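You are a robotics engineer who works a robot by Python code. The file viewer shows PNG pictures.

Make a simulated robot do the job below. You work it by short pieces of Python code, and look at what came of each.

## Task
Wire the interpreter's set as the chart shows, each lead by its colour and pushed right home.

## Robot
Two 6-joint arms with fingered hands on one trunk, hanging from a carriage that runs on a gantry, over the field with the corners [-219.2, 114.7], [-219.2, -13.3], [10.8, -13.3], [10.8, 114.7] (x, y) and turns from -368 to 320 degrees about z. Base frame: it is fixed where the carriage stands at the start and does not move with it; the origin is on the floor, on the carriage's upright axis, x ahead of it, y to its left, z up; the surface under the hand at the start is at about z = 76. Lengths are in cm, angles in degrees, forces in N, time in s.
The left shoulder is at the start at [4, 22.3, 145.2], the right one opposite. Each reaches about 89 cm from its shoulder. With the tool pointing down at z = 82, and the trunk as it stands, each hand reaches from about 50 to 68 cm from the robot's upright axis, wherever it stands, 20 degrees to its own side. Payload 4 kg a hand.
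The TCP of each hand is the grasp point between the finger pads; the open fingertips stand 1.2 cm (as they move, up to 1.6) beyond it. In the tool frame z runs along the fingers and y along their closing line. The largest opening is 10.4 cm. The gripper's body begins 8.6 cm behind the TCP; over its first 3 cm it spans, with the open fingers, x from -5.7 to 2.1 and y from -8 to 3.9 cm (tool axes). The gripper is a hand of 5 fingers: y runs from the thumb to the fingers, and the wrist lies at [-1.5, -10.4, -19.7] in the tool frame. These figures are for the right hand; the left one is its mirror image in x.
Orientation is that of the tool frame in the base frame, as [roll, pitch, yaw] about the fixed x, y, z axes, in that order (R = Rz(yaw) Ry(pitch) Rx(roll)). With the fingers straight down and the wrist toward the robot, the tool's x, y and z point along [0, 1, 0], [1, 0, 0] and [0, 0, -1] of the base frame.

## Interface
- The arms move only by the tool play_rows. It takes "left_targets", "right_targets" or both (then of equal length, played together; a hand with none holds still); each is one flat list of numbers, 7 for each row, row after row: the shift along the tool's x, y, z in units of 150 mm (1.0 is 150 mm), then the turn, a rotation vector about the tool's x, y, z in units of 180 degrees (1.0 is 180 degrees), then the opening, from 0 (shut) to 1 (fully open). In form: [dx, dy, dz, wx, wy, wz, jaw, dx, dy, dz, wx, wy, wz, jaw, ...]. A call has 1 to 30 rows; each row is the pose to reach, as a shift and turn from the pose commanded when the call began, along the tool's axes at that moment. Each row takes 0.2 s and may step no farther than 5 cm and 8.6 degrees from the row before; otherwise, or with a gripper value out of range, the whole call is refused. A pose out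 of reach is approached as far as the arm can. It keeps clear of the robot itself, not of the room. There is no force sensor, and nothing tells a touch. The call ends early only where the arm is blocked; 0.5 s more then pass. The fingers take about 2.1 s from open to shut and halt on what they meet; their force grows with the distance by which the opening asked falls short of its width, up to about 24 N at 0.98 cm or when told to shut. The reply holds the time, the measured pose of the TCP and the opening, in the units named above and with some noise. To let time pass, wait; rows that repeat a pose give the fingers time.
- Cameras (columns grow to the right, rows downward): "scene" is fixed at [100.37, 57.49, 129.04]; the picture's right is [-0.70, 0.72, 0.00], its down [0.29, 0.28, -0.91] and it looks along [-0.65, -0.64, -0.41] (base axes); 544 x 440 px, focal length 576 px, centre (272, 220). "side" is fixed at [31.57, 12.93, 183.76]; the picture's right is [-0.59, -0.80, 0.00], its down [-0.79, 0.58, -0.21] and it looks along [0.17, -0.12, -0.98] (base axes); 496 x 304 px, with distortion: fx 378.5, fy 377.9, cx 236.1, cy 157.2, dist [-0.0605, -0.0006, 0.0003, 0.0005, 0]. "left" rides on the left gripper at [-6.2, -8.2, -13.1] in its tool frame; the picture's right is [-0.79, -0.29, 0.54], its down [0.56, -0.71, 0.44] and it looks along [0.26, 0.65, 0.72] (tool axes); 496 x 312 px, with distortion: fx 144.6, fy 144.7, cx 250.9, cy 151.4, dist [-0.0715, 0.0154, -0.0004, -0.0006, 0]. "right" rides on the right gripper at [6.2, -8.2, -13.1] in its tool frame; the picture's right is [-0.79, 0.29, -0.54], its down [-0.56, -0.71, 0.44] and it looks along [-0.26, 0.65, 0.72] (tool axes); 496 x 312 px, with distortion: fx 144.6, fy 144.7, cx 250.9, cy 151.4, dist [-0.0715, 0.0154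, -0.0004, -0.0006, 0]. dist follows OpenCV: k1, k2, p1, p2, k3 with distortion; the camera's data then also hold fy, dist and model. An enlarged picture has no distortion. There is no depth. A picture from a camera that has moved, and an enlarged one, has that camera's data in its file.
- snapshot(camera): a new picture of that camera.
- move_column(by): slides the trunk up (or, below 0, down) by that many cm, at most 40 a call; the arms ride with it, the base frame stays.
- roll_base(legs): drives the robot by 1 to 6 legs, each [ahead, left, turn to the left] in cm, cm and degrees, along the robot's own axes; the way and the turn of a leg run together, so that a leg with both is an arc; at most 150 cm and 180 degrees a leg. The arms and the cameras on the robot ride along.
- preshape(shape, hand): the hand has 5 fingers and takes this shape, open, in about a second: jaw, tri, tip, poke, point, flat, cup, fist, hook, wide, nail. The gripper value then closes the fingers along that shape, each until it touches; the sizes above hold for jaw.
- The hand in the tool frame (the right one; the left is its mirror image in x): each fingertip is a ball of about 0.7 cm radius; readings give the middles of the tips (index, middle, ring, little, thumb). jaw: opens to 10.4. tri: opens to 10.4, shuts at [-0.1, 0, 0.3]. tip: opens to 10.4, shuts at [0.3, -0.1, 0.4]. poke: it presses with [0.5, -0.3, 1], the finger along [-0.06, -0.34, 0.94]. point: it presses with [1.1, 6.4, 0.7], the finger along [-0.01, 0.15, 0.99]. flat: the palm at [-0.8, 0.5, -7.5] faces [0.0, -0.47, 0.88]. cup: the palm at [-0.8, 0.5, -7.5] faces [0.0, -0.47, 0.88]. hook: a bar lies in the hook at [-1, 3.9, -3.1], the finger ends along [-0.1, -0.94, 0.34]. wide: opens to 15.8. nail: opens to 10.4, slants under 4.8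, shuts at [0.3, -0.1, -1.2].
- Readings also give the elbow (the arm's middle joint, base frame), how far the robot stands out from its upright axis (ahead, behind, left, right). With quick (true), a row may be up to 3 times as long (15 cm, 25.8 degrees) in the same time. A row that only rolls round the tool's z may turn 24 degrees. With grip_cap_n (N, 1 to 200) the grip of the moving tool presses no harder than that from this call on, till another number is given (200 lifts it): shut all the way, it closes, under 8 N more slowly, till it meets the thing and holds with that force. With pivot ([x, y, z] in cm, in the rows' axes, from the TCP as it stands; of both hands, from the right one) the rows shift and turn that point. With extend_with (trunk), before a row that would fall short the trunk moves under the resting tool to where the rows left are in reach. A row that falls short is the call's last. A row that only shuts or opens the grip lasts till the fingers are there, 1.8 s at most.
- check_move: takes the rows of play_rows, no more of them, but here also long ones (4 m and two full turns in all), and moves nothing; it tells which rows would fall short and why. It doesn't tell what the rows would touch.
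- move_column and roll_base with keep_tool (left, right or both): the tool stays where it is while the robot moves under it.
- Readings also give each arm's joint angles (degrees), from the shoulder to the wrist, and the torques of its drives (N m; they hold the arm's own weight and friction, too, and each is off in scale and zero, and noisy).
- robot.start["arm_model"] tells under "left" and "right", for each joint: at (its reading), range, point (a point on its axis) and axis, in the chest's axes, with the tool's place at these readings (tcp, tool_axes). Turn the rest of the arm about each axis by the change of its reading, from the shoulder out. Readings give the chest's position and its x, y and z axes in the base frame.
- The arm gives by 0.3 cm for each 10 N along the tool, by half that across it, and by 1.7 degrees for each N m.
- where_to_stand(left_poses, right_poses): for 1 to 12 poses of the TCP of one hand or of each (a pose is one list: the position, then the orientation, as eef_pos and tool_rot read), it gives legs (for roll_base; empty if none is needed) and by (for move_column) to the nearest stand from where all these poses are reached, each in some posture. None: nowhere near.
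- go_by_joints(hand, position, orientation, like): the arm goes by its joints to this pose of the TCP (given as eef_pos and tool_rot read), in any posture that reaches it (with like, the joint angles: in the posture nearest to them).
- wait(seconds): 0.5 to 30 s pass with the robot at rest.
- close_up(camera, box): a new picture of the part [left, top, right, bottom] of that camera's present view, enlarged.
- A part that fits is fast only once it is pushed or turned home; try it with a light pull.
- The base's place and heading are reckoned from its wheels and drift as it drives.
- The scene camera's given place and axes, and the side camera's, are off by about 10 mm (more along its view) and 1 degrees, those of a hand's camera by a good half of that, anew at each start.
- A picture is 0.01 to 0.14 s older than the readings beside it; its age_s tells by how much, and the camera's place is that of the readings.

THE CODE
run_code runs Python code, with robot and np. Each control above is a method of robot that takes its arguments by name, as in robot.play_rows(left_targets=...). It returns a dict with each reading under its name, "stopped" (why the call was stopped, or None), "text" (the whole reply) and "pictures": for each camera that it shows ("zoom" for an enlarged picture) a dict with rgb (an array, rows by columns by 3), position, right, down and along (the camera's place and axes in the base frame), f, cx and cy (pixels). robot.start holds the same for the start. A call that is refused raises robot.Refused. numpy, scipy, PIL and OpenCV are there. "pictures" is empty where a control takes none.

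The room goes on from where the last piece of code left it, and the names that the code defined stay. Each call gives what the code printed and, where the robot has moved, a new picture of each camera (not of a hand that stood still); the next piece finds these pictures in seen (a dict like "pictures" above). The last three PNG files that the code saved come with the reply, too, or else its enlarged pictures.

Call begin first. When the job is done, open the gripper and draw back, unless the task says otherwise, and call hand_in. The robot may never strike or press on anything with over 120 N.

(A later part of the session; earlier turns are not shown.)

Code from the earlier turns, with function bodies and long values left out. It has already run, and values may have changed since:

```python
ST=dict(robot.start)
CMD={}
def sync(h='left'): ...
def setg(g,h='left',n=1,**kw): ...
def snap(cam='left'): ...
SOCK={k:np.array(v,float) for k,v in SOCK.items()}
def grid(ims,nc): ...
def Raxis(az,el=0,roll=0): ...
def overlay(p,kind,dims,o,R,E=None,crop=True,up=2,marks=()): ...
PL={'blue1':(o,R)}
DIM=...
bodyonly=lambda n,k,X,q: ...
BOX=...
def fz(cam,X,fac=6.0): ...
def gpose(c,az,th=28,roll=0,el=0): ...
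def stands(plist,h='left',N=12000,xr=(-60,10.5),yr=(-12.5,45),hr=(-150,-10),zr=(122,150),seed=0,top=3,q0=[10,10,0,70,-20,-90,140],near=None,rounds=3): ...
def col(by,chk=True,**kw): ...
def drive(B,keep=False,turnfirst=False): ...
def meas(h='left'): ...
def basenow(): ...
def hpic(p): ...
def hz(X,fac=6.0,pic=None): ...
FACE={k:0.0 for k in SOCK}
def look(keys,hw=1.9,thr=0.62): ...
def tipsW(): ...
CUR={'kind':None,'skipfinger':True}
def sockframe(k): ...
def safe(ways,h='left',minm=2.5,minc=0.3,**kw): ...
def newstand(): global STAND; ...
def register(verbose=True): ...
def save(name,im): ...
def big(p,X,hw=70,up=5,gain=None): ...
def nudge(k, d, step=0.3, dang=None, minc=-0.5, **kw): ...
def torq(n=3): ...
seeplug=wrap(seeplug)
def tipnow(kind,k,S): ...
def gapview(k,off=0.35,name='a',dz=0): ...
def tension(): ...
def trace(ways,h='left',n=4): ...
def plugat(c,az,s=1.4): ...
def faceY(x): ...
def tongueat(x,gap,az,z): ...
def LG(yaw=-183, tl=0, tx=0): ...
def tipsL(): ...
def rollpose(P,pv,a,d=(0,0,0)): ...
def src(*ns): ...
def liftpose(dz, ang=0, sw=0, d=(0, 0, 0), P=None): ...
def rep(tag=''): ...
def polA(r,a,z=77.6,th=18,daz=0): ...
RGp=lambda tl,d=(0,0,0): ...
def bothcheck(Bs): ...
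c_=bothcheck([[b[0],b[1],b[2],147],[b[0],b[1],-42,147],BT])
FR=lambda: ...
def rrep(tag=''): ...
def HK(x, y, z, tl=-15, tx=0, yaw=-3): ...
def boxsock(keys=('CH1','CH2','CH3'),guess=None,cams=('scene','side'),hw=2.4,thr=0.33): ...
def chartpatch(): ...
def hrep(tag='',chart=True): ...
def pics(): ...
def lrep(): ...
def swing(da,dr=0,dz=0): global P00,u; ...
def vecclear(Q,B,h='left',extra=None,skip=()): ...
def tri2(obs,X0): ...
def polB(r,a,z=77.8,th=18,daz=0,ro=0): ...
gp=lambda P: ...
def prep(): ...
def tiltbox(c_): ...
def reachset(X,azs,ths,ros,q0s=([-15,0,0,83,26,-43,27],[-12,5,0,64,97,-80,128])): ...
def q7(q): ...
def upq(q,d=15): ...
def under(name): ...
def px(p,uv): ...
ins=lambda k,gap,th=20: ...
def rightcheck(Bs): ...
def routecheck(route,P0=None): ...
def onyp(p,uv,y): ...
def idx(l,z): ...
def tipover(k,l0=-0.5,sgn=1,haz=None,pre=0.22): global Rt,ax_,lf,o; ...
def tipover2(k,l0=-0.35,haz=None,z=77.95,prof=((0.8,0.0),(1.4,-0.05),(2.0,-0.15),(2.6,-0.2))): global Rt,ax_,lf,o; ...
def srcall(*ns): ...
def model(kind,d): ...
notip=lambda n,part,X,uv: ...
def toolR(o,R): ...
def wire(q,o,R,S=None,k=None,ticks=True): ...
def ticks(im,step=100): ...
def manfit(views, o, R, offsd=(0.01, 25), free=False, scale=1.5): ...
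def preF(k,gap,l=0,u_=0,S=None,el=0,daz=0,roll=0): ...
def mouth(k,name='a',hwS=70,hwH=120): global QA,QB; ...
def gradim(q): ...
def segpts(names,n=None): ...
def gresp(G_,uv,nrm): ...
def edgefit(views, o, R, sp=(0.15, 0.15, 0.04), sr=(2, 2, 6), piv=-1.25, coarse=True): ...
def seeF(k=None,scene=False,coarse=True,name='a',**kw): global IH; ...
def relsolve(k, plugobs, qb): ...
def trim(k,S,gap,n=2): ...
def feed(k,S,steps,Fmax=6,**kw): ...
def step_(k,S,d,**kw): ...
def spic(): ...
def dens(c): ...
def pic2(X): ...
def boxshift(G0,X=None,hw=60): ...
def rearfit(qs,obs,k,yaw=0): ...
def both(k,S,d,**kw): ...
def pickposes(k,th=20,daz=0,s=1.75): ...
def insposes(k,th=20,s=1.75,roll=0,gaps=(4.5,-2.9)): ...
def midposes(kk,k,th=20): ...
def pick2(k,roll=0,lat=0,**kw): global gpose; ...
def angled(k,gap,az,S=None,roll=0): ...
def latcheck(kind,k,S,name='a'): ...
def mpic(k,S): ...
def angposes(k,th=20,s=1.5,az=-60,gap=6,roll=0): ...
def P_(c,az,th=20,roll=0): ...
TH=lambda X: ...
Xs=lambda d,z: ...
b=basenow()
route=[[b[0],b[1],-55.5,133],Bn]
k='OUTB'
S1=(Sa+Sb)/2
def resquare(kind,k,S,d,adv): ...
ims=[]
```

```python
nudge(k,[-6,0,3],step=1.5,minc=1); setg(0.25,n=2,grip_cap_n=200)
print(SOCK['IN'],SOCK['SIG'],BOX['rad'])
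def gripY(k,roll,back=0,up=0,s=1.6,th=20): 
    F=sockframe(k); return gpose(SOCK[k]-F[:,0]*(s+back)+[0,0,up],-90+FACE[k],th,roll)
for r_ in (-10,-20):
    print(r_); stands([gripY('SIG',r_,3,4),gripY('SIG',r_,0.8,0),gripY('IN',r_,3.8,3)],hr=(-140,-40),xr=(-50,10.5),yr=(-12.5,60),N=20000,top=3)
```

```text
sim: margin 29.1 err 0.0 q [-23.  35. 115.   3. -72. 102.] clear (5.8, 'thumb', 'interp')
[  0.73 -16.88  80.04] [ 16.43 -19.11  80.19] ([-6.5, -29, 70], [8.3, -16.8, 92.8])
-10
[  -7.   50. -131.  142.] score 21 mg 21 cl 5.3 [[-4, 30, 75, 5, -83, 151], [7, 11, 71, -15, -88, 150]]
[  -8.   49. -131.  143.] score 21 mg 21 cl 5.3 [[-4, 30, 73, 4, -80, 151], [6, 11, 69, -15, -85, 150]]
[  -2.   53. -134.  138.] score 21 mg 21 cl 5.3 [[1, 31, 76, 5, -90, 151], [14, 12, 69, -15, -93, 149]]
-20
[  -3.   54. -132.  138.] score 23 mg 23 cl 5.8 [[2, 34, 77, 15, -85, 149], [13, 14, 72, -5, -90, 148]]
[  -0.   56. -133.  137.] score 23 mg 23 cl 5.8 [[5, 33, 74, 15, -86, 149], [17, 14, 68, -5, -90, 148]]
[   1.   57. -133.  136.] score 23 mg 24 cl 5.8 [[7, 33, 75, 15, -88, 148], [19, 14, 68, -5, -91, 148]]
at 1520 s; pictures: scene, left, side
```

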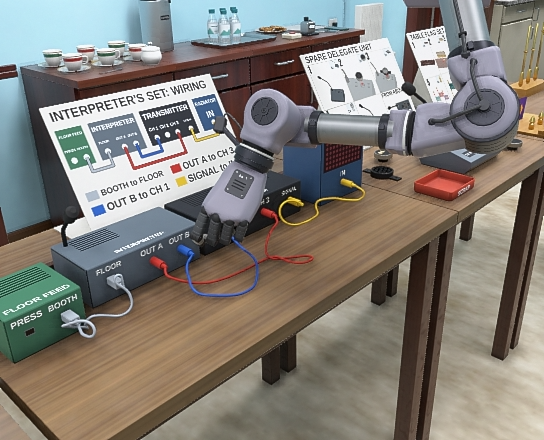

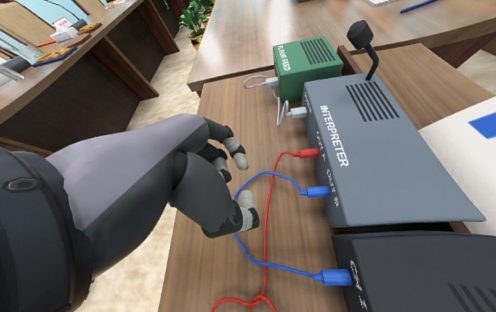

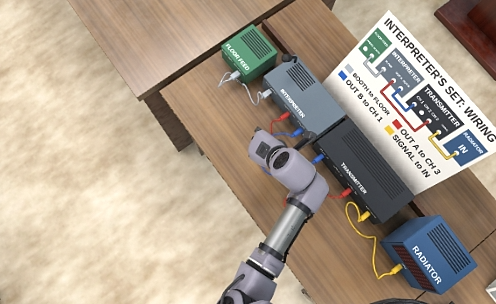

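```python
safe([gpose([50,-2,95],-75,20,-8)])
By=[-6,50,-131,141.5]; b=basenow()
route=[[b[0],b[1],b[2],146],[-6,50,b[2],146],[-6,50,-131,146]]
c_=bothcheck(route)
if c_>6:
    drive(route[-1],keep=False)
print(meas()[0],ST['left_joint angles'])
```

```text
sim: margin 15.2 err 6.04 q [-49.  85. 126.  25. -64. 151.] clear (12.2, 'hand', 'table')
Traceback (most recent call last):
  File "code415", line 1, in <module>
    safe([gpose([50,-2,95],-75,20,-8)])
    ~~~~^^^^^^^^^^^^^^^^^^^^^^^^^^^^^^^
  File "code51", line 4, in safe
    if me>0.3 or mm<minm or LAST['cl'][0]<minc: raise Abort('not moved')
                                                ^^^^^^^^^^^^^^^^^^^^^^^^
Abort: not moved
at 1520 s; pictures: none, as the robot has not moved
```

```python
By=[-6,50,-131,141.5]; b=basenow()
route=[[b[0],b[1],b[2],158],[-6,50,b[2],158],[-6,50,-131,158]]
bothcheck(route); 
col(158-b[3],False); snap(); sync('left'); sync('right')
c_=bothcheck(route[1:])
if c_>8: drive(route[-1],keep=False)
print(meas()[0],ST['left_joint angles'])
```

```text
{'left': ((10.0, 'hand', 'table'), array([  5.,  -8., 110.])), 'right': ((10.4, 'elbow', 'signs'), array([-79.,  17., 174.]))}
{'left': ((20.5, 'hand', 'rad'), array([  5.,  -8., 110.])), 'right': ((34.5, 'elbow', 'signs'), array([-79.,  17., 174.]))}
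basecheck (20.5, 'hand', 'rad') 999
base [  -5.61   50.26 -131.32  158.01]
[  4.65  -8.13 110.41] [-22.9, 34.9, 0.0, 114.7, 3.1, -72.2, 101.6]
at 1530 s; pictures: scene, right, left, side
```

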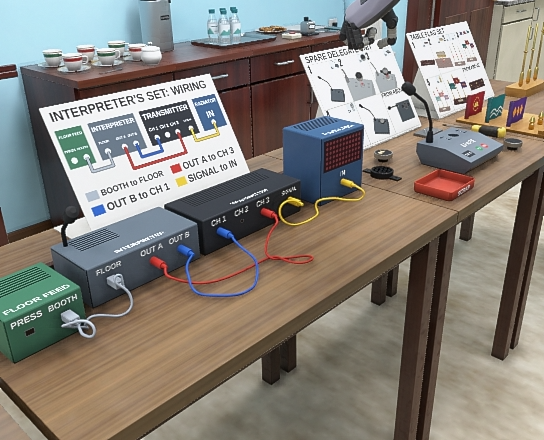

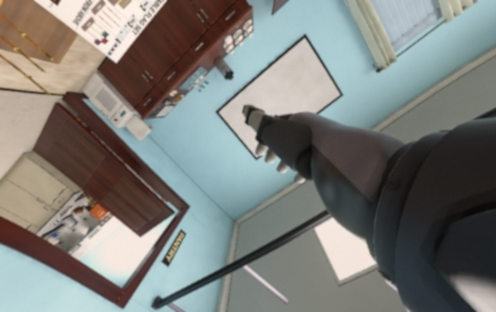

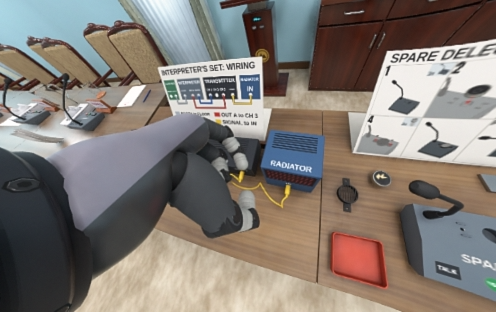

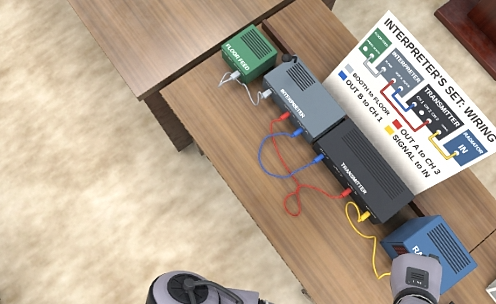

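```python
save('a',big(fz('scene',[37,-42,92],2.6),[37,-42,92],265,2.6)['rgb']); save('b',big(fz('scene',[38,-15,80],1.45),[38,-15,80],272,3)['rgb'])
safe([gpose([12,-2,104],-100,20,-12)]); b=basenow()
if bothcheck([[b[0],b[1],b[2],141.5]])>5: col(141.5-b[3],False)
snap(); sync('left'); sync('right'); print(basenow(),meas()[0])
```

```text
sim: margin 22.4 err 0.0 q [-21.  22. 105.  -4. -92. 150.] clear (19.3, 'hand', 'rad')
{'left': ((10.7, 'hand', 'table'), array([12., -2., 86.])), 'right': ((51.8, 'elbow', 'flags'), array([-78.,  17., 158.]))}
(np.float64(-5.662353028017693), np.float64(50.29422800821926), np.float64(-131.32949184358648), np.float64(141.55408524392234)) [11.81 -1.97 86.18]
at 1535 s; pictures: scene, right, left, side, a.png, b.png
```

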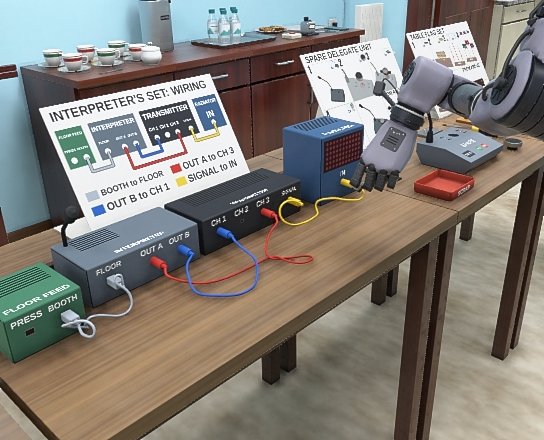

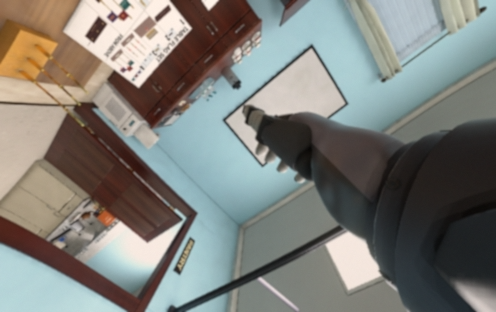

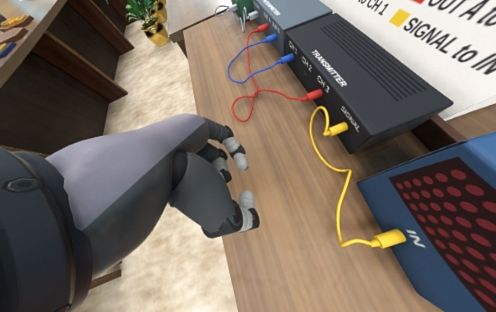

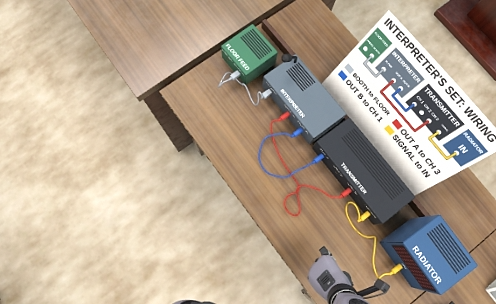

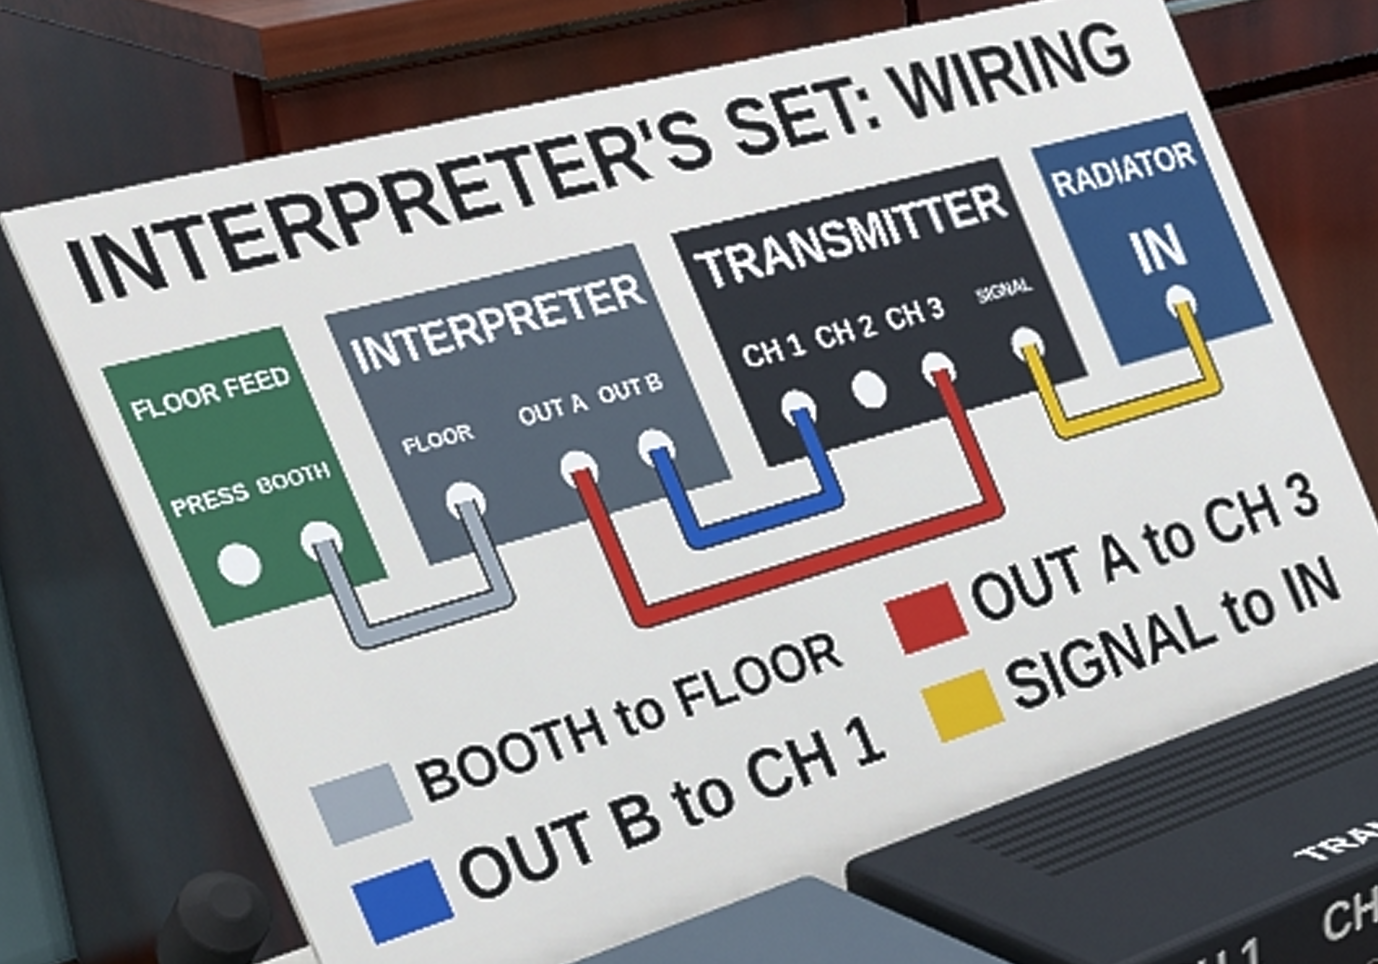

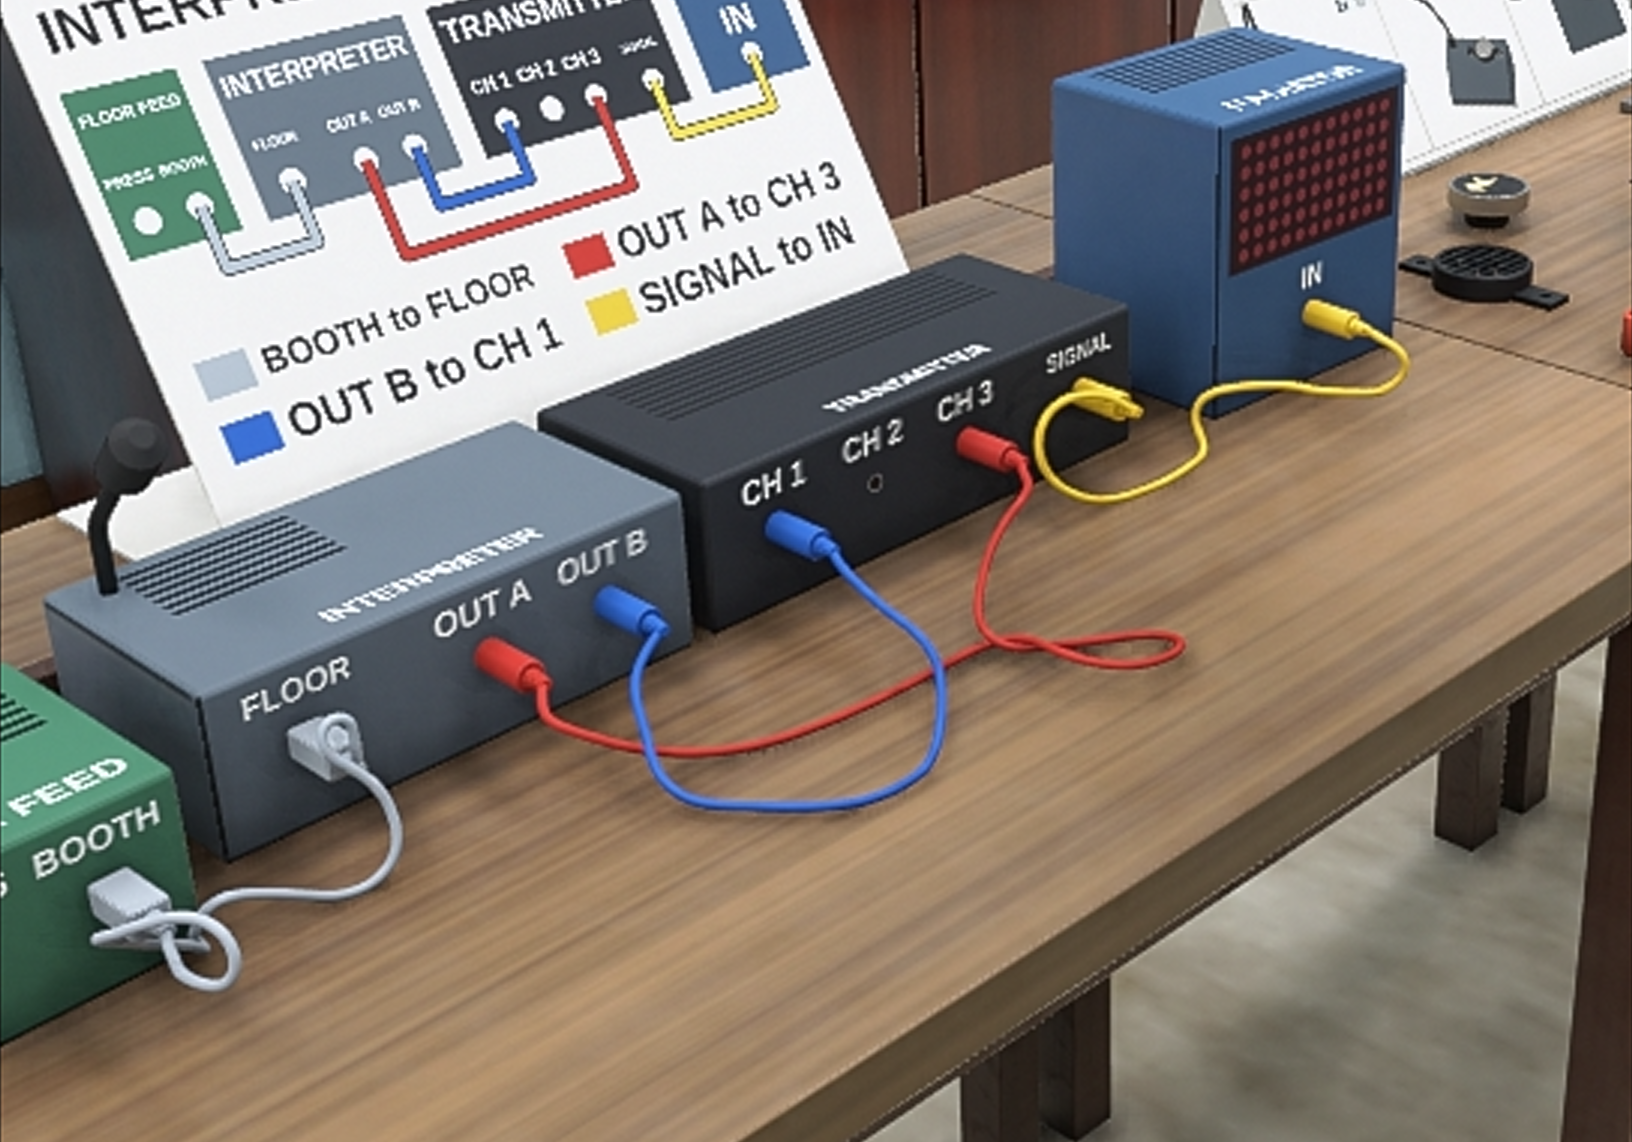

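```python
newstand(); DET=[]; look(['CH2'],hw=2.2)
safe([gpose([20,-6,86],-95,20,-12)]); look(['CH2'],hw=2.2)
safe([gpose([16,-9,86],-92,20,-12)]); look(['CH2'],hw=2.2); register(); snap(); sync('left')
k='IN'; safe([gpose([6,-7,86],-93,20,-12),gripY('IN',-14,5.0,4.2)],minc=2)
P=hpic(snap()); print(P['position'],-(sockframe(k)[:,0]@(P['position']-SOCK[k])))
save('a',big(hz(SOCK[k]),SOCK[k]-sockframe(k)[:,0]*0.5,100,5,0.7)['rgb'])
```

```text
CH2 0.82 
sim: margin 14.1 err 0.0 q [-25.  36.  98.  10. -83. 158.] clear (9.3, 'hand', 'table')
CH2 0.88 
sim: margin 16.0 err 0.0 q [-13.  30.  91.   6. -89. 154.] clear (8.1, 'thumb', 'rad')
CH2 0.68 
W [ 0.14  0.09  0.01 -0.34] rms px 0.9875789081564655 n 3
sim: margin 18.7 err 0.0 q [  6.  11.  76. -12. -90. 149.] clear (5.5, 'cam', 'rad')
[ -2.13 -13.31  99.27] 3.4247158167585554
at 1539 s; pictures: scene, left, side, a.png
```

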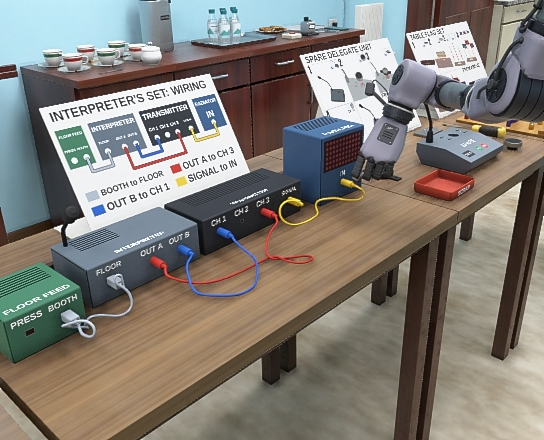

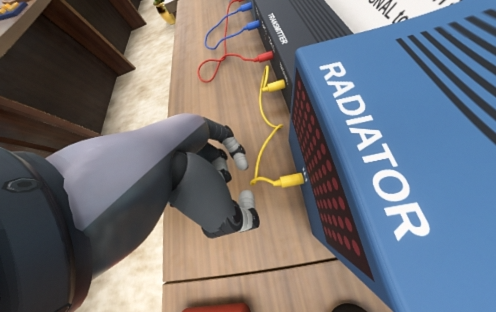

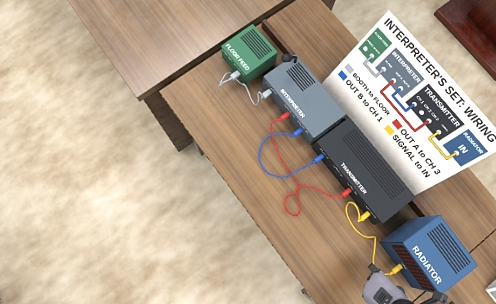

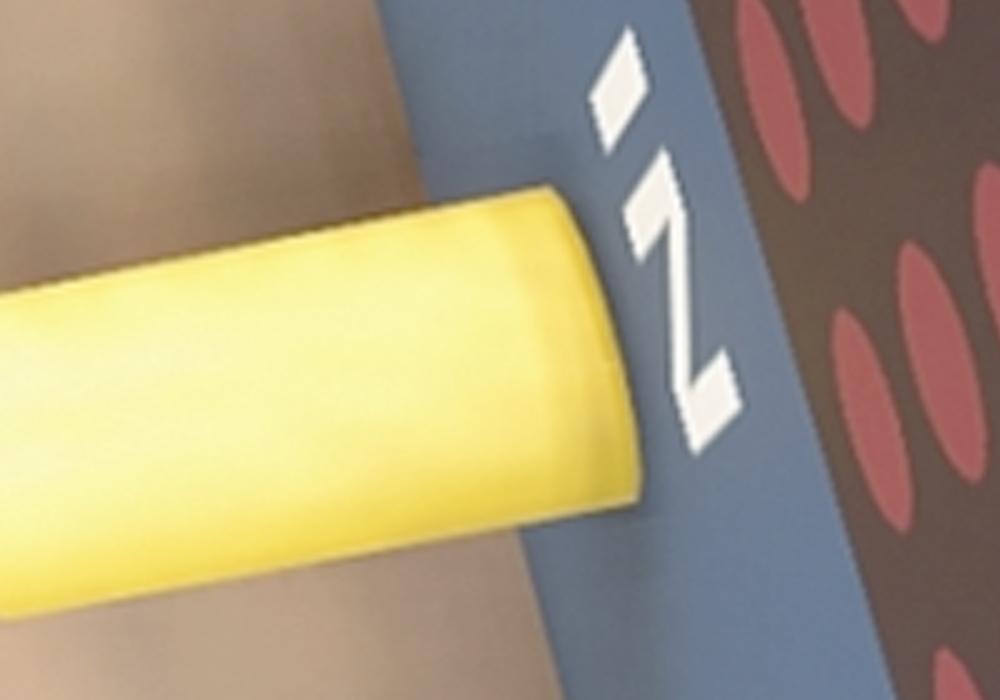

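```python
ims=[]
for off in (0.7,0.35,0.1):
    P=hpic(snap()); F=sockframe(k); d_=-(F[:,0]@(P['position']-SOCK[k])); nudge(k,[d_-off,0,0.3],step=1.0,minc=1.5)
    ims.append(big(hz(SOCK[k]),SOCK[k],60,5,0.7)['rgb'])
save('a',grid(ims,3))
```

```text
sim: margin 22.4 err 0.0 q [ 10.  12.  71. -11. -89. 148.] clear (2.9, 'thumb', 'rad')
sim: margin 22.6 err 0.0 q [ 10.  13.  72. -11. -89. 148.] clear (2.7, 'thumb', 'rad')
sim: margin 22.9 err 0.0 q [ 11.  13.  71. -11. -90. 148.] clear (2.3, 'thumb', 'rad')
at 1541 s; pictures: scene, left, side, a.png
```

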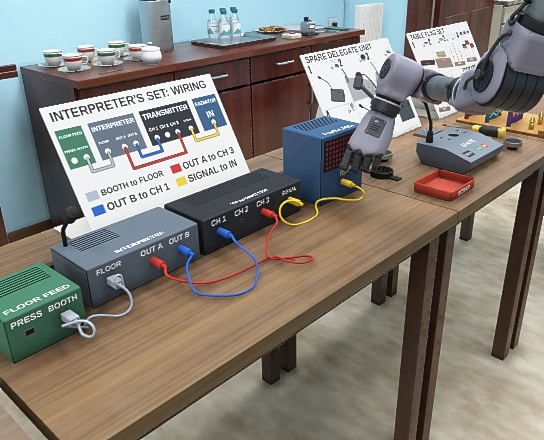

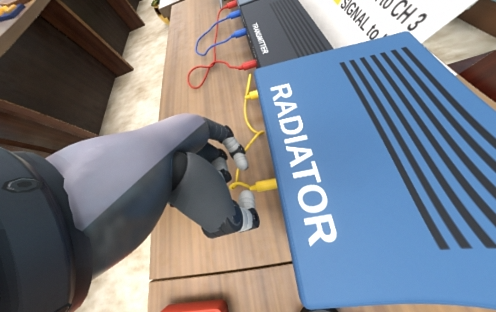

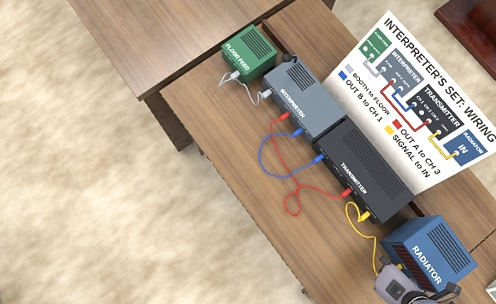

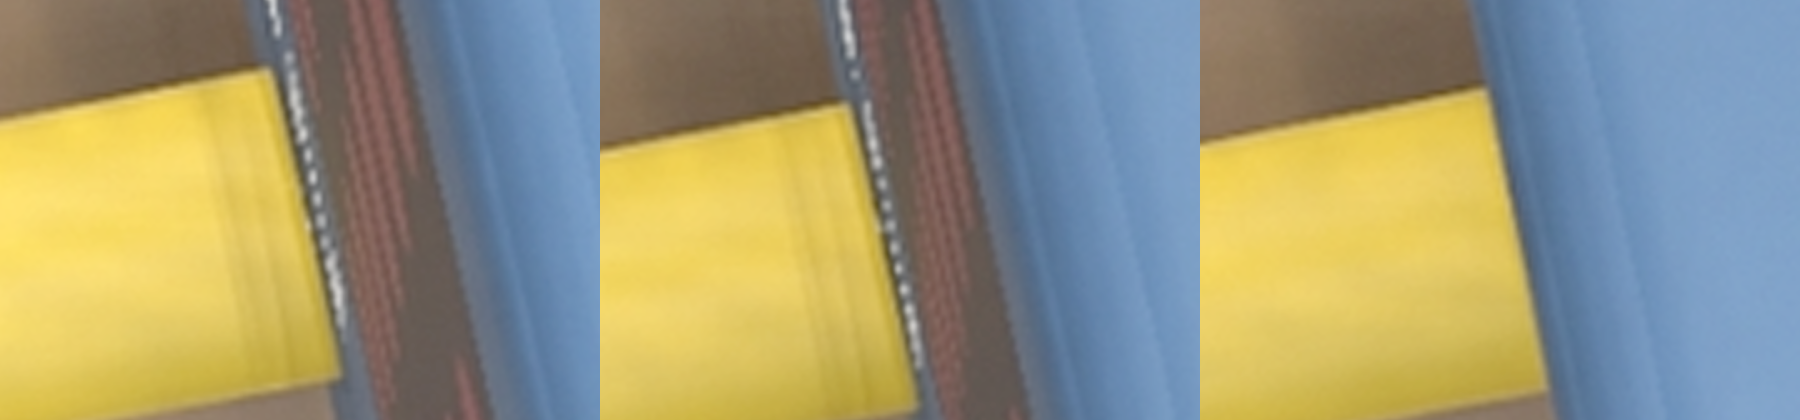

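```python
nudge(k,[-4,0,0],step=1.5,minc=1.5); k='SIG'; F=sockframe(k)
safe([gpose([14,-10,86],-92,20,-10),gripY('SIG',-8,2.5,3.6)],minc=1.5)
PL['yel2']=(SOCK['SIG']+[0,0.04,0],Raxis(-90))
ims=seeplug('yel2',[],keep=bodyonly,sp=(.3,.3,.08),sr=(1,1,2))
X=SOCK[k]+[1,2.5,0]; save('a',grid(ims+[hz(X,4)['rgb'],big(fz('scene',X,6),X,150,1.8)['rgb']],2))
```

```text
sim: margin 20.8 err 0.0 q [  4.  11.  80. -12. -92. 149.] clear (4.3, 'thumb', 'rad')
sim: margin 20.1 err 0.0 q [  1.  27.  70.  -0. -84. 149.] clear (3.7, 'thumb', 'rad')
fit score 62 [65] | yel2 [ 16.47 -19.05  80.11] (-90.3, 0.6) moved [ 0.04  0.02 -0.08]
at 1544 s; pictures: scene, left, side, a.png
```

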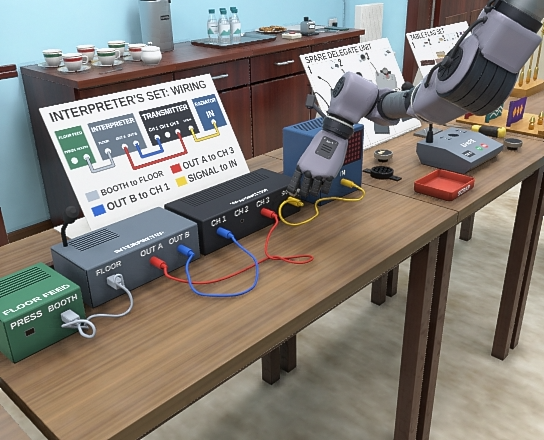

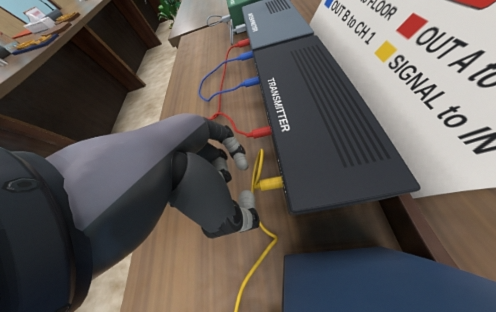

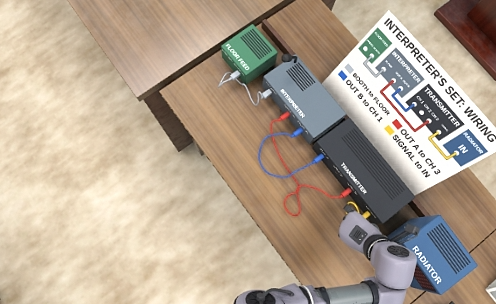

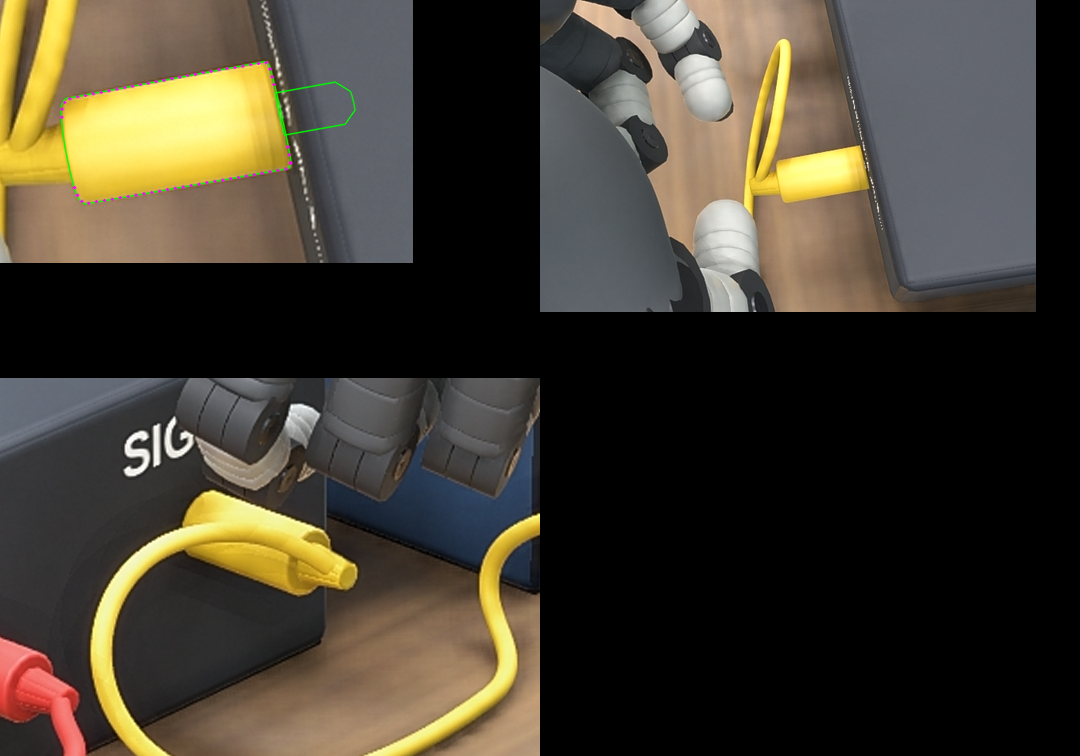

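```python
o,Rp=PL['yel2']; Rp=Raxis(-90); c=o-1.6*Rp[:,0]; c[2]=80.15
gy=lambda up,back=0:gpose(c+[0,back,up],-90,20,-8)
safe([gy(3.0,0.5),gy(1.6,0.2)],step=0.7,minc=0.1); snap(); i1=hz(c,4)['rgb']
safe([gy(0.0)],step=0.4,minc=0.05); snap(); print(tipsW(),meas()[0]-CMD['left'][0])
save('a',grid([i1,hz(c,4)['rgb'],big(fz('scene',c,6),c,150,1.8)['rgb']],2))
```

```text
sim: margin 24.6 err 0.0 q [  8.  26.  57.  -3. -77. 147.] clear (0.9, 'thumb', 'trans')
sim: margin 24.8 err 0.0 q [ 10.  25.  51.  -4. -73. 147.] clear (0.5, 'thumb', 'trans')
[[ 18.47 -17.35  79.91]
 [ 14.46 -17.65  80.58]] [ 0.01 -0.    0.14]
at 1547 s; pictures: scene, left, side, a.png
```

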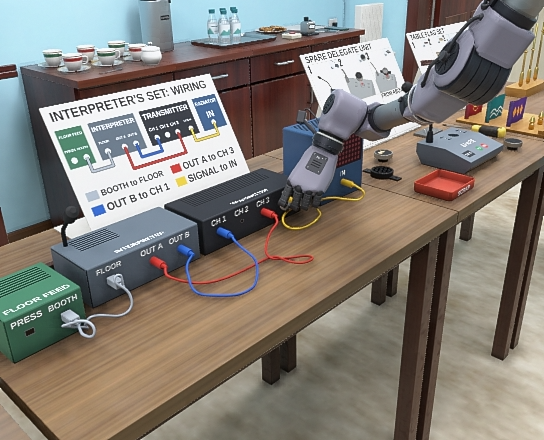

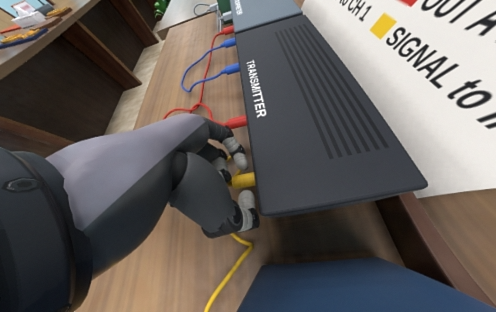

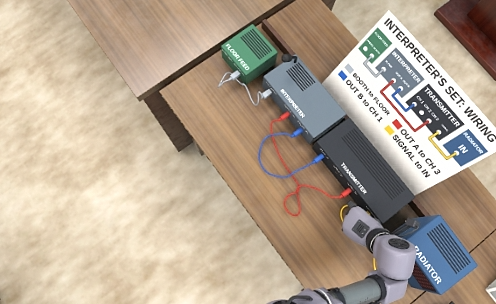

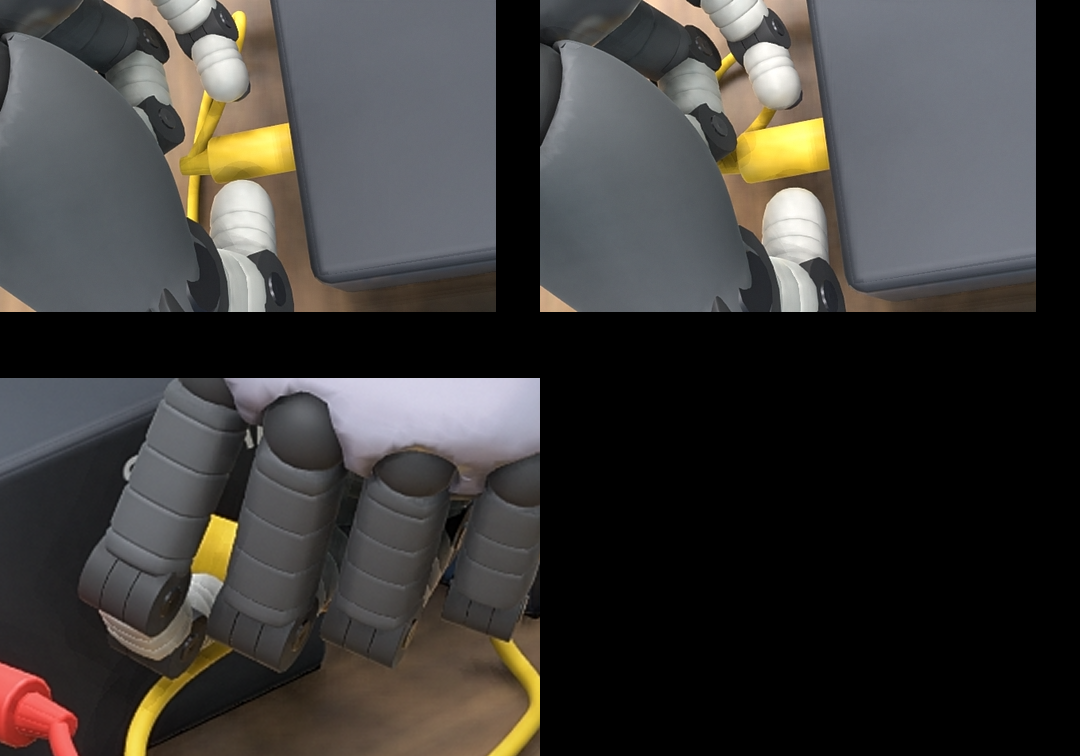

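```python
setg(0.0,n=3,grip_cap_n=6); snap(); print(ST['left_finger_gap'],tipsW())
setg(0.0,n=3,grip_cap_n=20); snap(); print(ST['left_finger_gap'],tipsW())
p,R=meas(); IH=(R.T@(PL['yel2'][0]-p),R.T@Raxis(-90)); CUR['kind']='yel'; S1=SOCK['SIG'].copy(); T0=torq(2); ims=[]
feed(k,S1,[.2,.2,.15,.15,.15],Fmax=15,grip_cap_n=30); save('a',grid(ims,3))
```

```text
0.8 [[ 17.67 -17.55  80.14]
 [ 15.25 -17.49  80.51]]
0.63 [[ 17.64 -17.58  80.14]
 [ 15.36 -17.38  80.49]]
tip [ 0.86  0.02 -0.18] lag [-0.14  0.12  0.07] F [ 1.4 -1.  -0.8] [-0.72, 0.81, -1.25] [0.11, -1.24, -1.45]
tip [ 0.97  0.1  -0.24] lag [-0.24  0.21  0.  ] F [ 4.8 -0.5 -4.1] [-0.72, 0.81, -1.25] [0.11, -1.24, -1.45]
tip [ 0.94 -0.06 -0.24] lag [-0.42  0.04  0.01] F [ 7.7  0.2 -4. ] [-0.72, 0.81, -1.25] [0.26, -1.2, -1.4]
tip [ 0.97 -0.06 -0.25] lag [-0.54  0.04  0.01] F [11.1  1.5 -4.3] [-0.72, 0.81, -1.25] [0.26, -1.2, -1.4]
tip [ 1.11  0.16 -0.28] lag [-0.55  0.25 -0.03] F [13.4  1.8 -5.9] [-0.72, 0.81, -1.25] [0.26, -1.2, -1.4]
at 1553 s; pictures: scene, left, side, a.png
```

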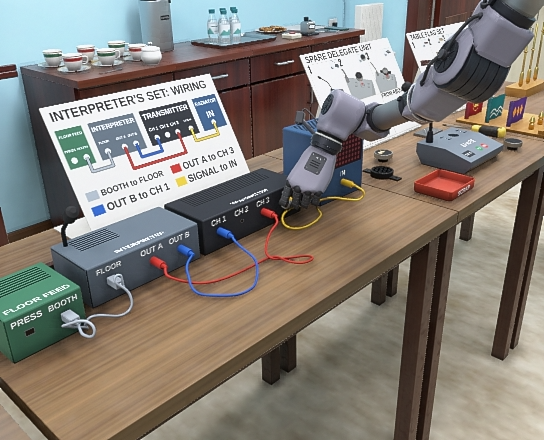

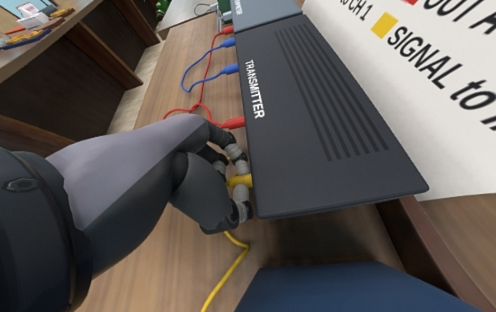

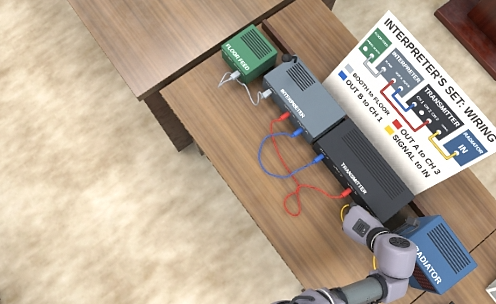

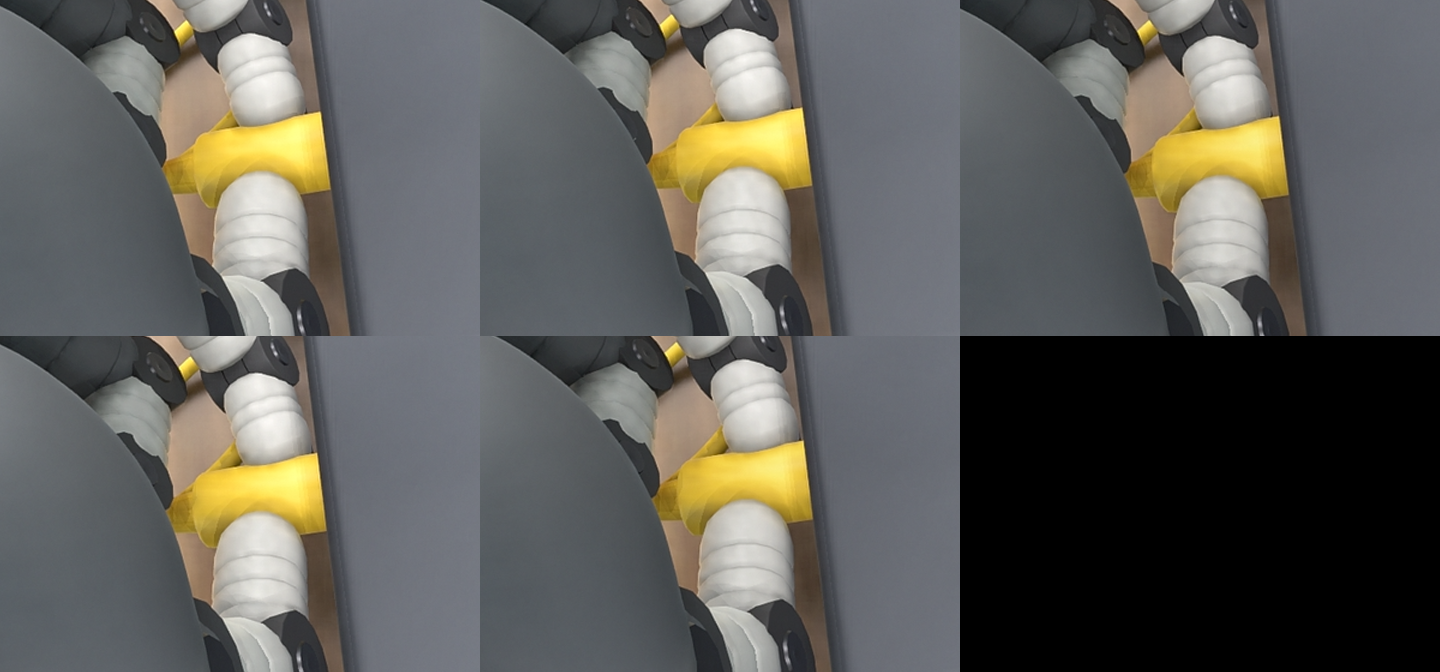

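```python
ims=[]
for dd in ([0.15,-0.05,0],[0.15,-0.03,0.0],[0.1,0,0.05],[0,0,-0.1]):
    f=step_(k,S1,dd)
    if f[0]>23: break
step_(k,S1,[-0.6,0.04,0.05]); step_(k,S1,[-0.55,0.04,0]); save('b',grid(ims,3))
setg(0.25,n=2,grip_cap_n=200)
nudge(k,[-0.4,0.2,2.4],step=0.6); nudge(k,[-1.6,0,1.2],step=0.8); ims=[]
for off in (0.5,0.25,0.05):
    P=hpic(snap()); d_=-(F[:,0]@(P['position']-SOCK[k])); nudge(k,[d_-off,0,0],step=1.0,minc=1.0)
    ims.append(big(hz(SOCK[k]),SOCK[k],60,5,0.7)['rgb'])
save('a',grid(ims,3))
```

```text
[0.15, -0.05, 0] tip [ 1.14  0.17 -0.3 ] lag [-0.67  0.31 -0.05] F [15.5  1.6 -7.3] [-0.72, 0.81, -1.25] [0.26, -1.2, -1.4]
[0.15, -0.03, 0.0] tip [ 1.21  0.05 -0.42] lag [-0.75  0.23 -0.17] F [17.9  2.5 -9.7] [-0.72, 0.82, -1.32] [0.33, -1.24, -1.52]
[0.1, 0, 0.05] tip [ 1.24  0.06 -0.42] lag [-0.82  0.23 -0.22] F [17.9  1.9 -6.8] [-0.72, 0.82, -1.32] [0.32, -1.13, -1.49]
[0, 0, -0.1] tip [ 1.25  0.05 -0.41] lag [-0.81  0.23 -0.11] F [17.   1.  -6.5] [-0.72, 0.82, -1.32] [0.32, -1.13, -1.49]
[-0.6, 0.04, 0.05] tip [ 1.11 -0.01 -0.29] lag [-0.35  0.13 -0.05] F [ 7.9 -0.9 -4.3] [-0.78, 0.79, -1.16] [0.32, -1.13, -1.49]
[-0.55, 0.04, 0] tip [ 0.94  0.13 -0.24] lag [0.03 0.23 0.  ] F [ 1.3 -1.4 -1.3] [-0.78, 0.79, -1.16] [0.18, -1.22, -1.36]
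sim: margin 24.8 err 0.0 q [  7.  27.  60.  -2. -79. 147.] clear (1.5, 'thumb', 'trans')
sim: margin 23.4 err 0.0 q [  2.  27.  68.  -0. -83. 149.] clear (3.5, 'thumb', 'trans')
sim: margin 23.3 err 0.0 q [  2.  27.  68.  -0. -83. 149.] clear (3.6, 'thumb', 'trans')
sim: margin 23.3 err 0.0 q [  2.  27.  68.  -0. -83. 149.] clear (3.6, 'thumb', 'trans')
sim: margin 23.5 err 0.01 q [  3.  27.  68.  -0. -83. 148.] clear (3.4, 'thumb', 'trans')
at 1563 s; pictures: scene, left, side, b.png, a.png
```

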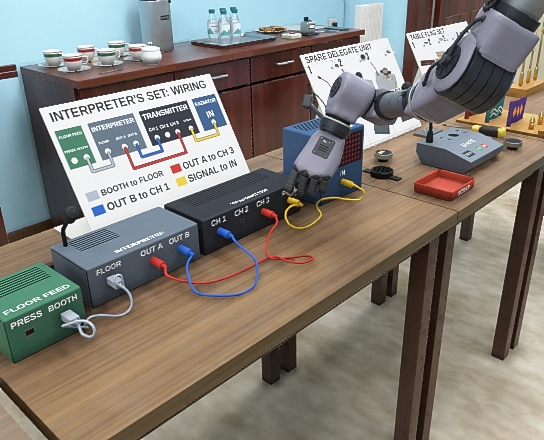

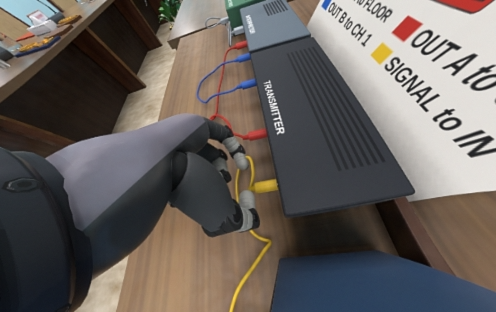

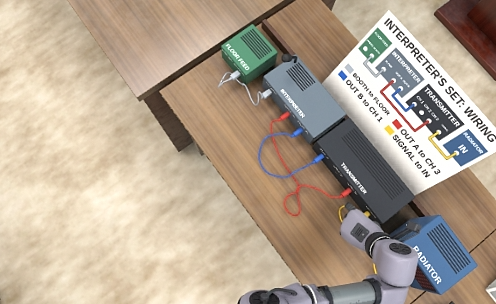

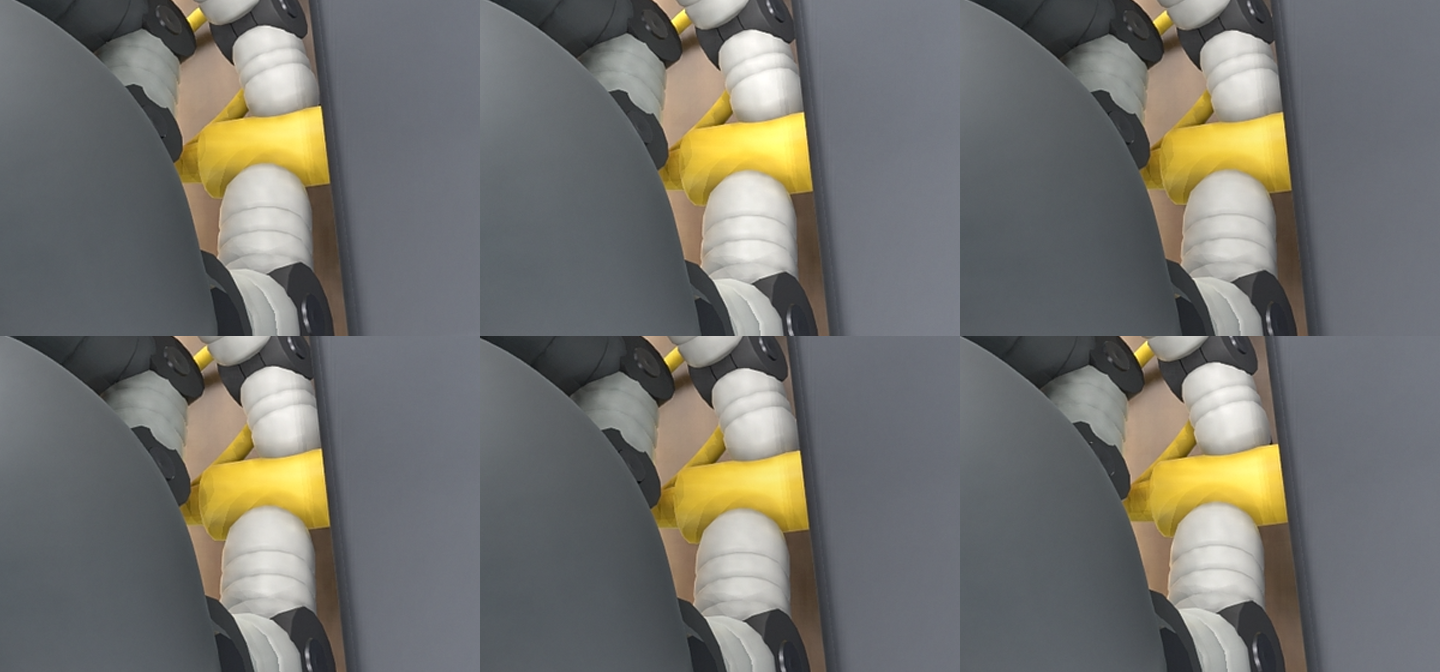

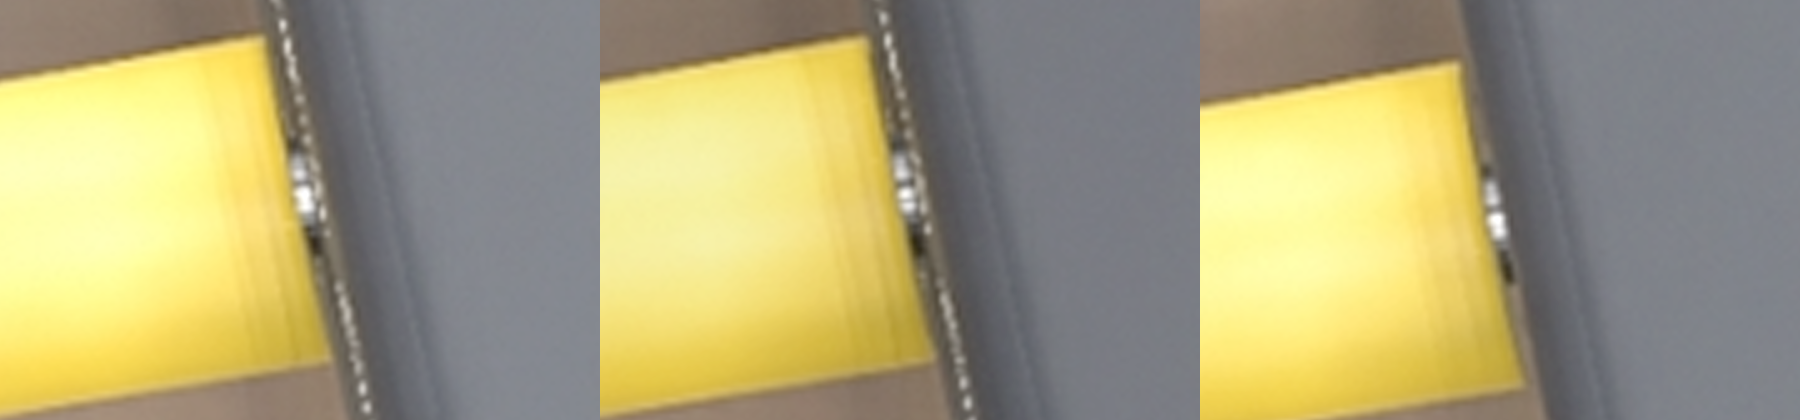

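```python
safe([gripY('SIG',-8,3.0,4.2)],minc=1.5)
X=SOCK[k]+[1,2.5,0]; sc_=fz('scene',X,6); i0=big(sc_,X,150,1.8)['rgb']
ims=seeplug('yel2',[],keep=bodyonly,sp=(.3,.3,.08),sr=(1,4,4))
save('a',grid(ims+[i0],2)); q_=big(sc_,SOCK[k]+[0,1.6,0],70,7,0.8); save('b',overlay(q_,*DIM['yel'],SOCK[k],Raxis(-90),[]))
```

```text
sim: margin 22.4 err 0.0 q [  0.  27.  72.  -0. -85. 150.] clear (4.0, 'thumb', 'rad')
fit score 62 [63] | yel2 [ 16.67 -19.05  80.11] (-91.2, 2.2) moved [ 0.2 -0.   0. ]
at 1564 s; pictures: scene, left, side, a.png, b.png
```

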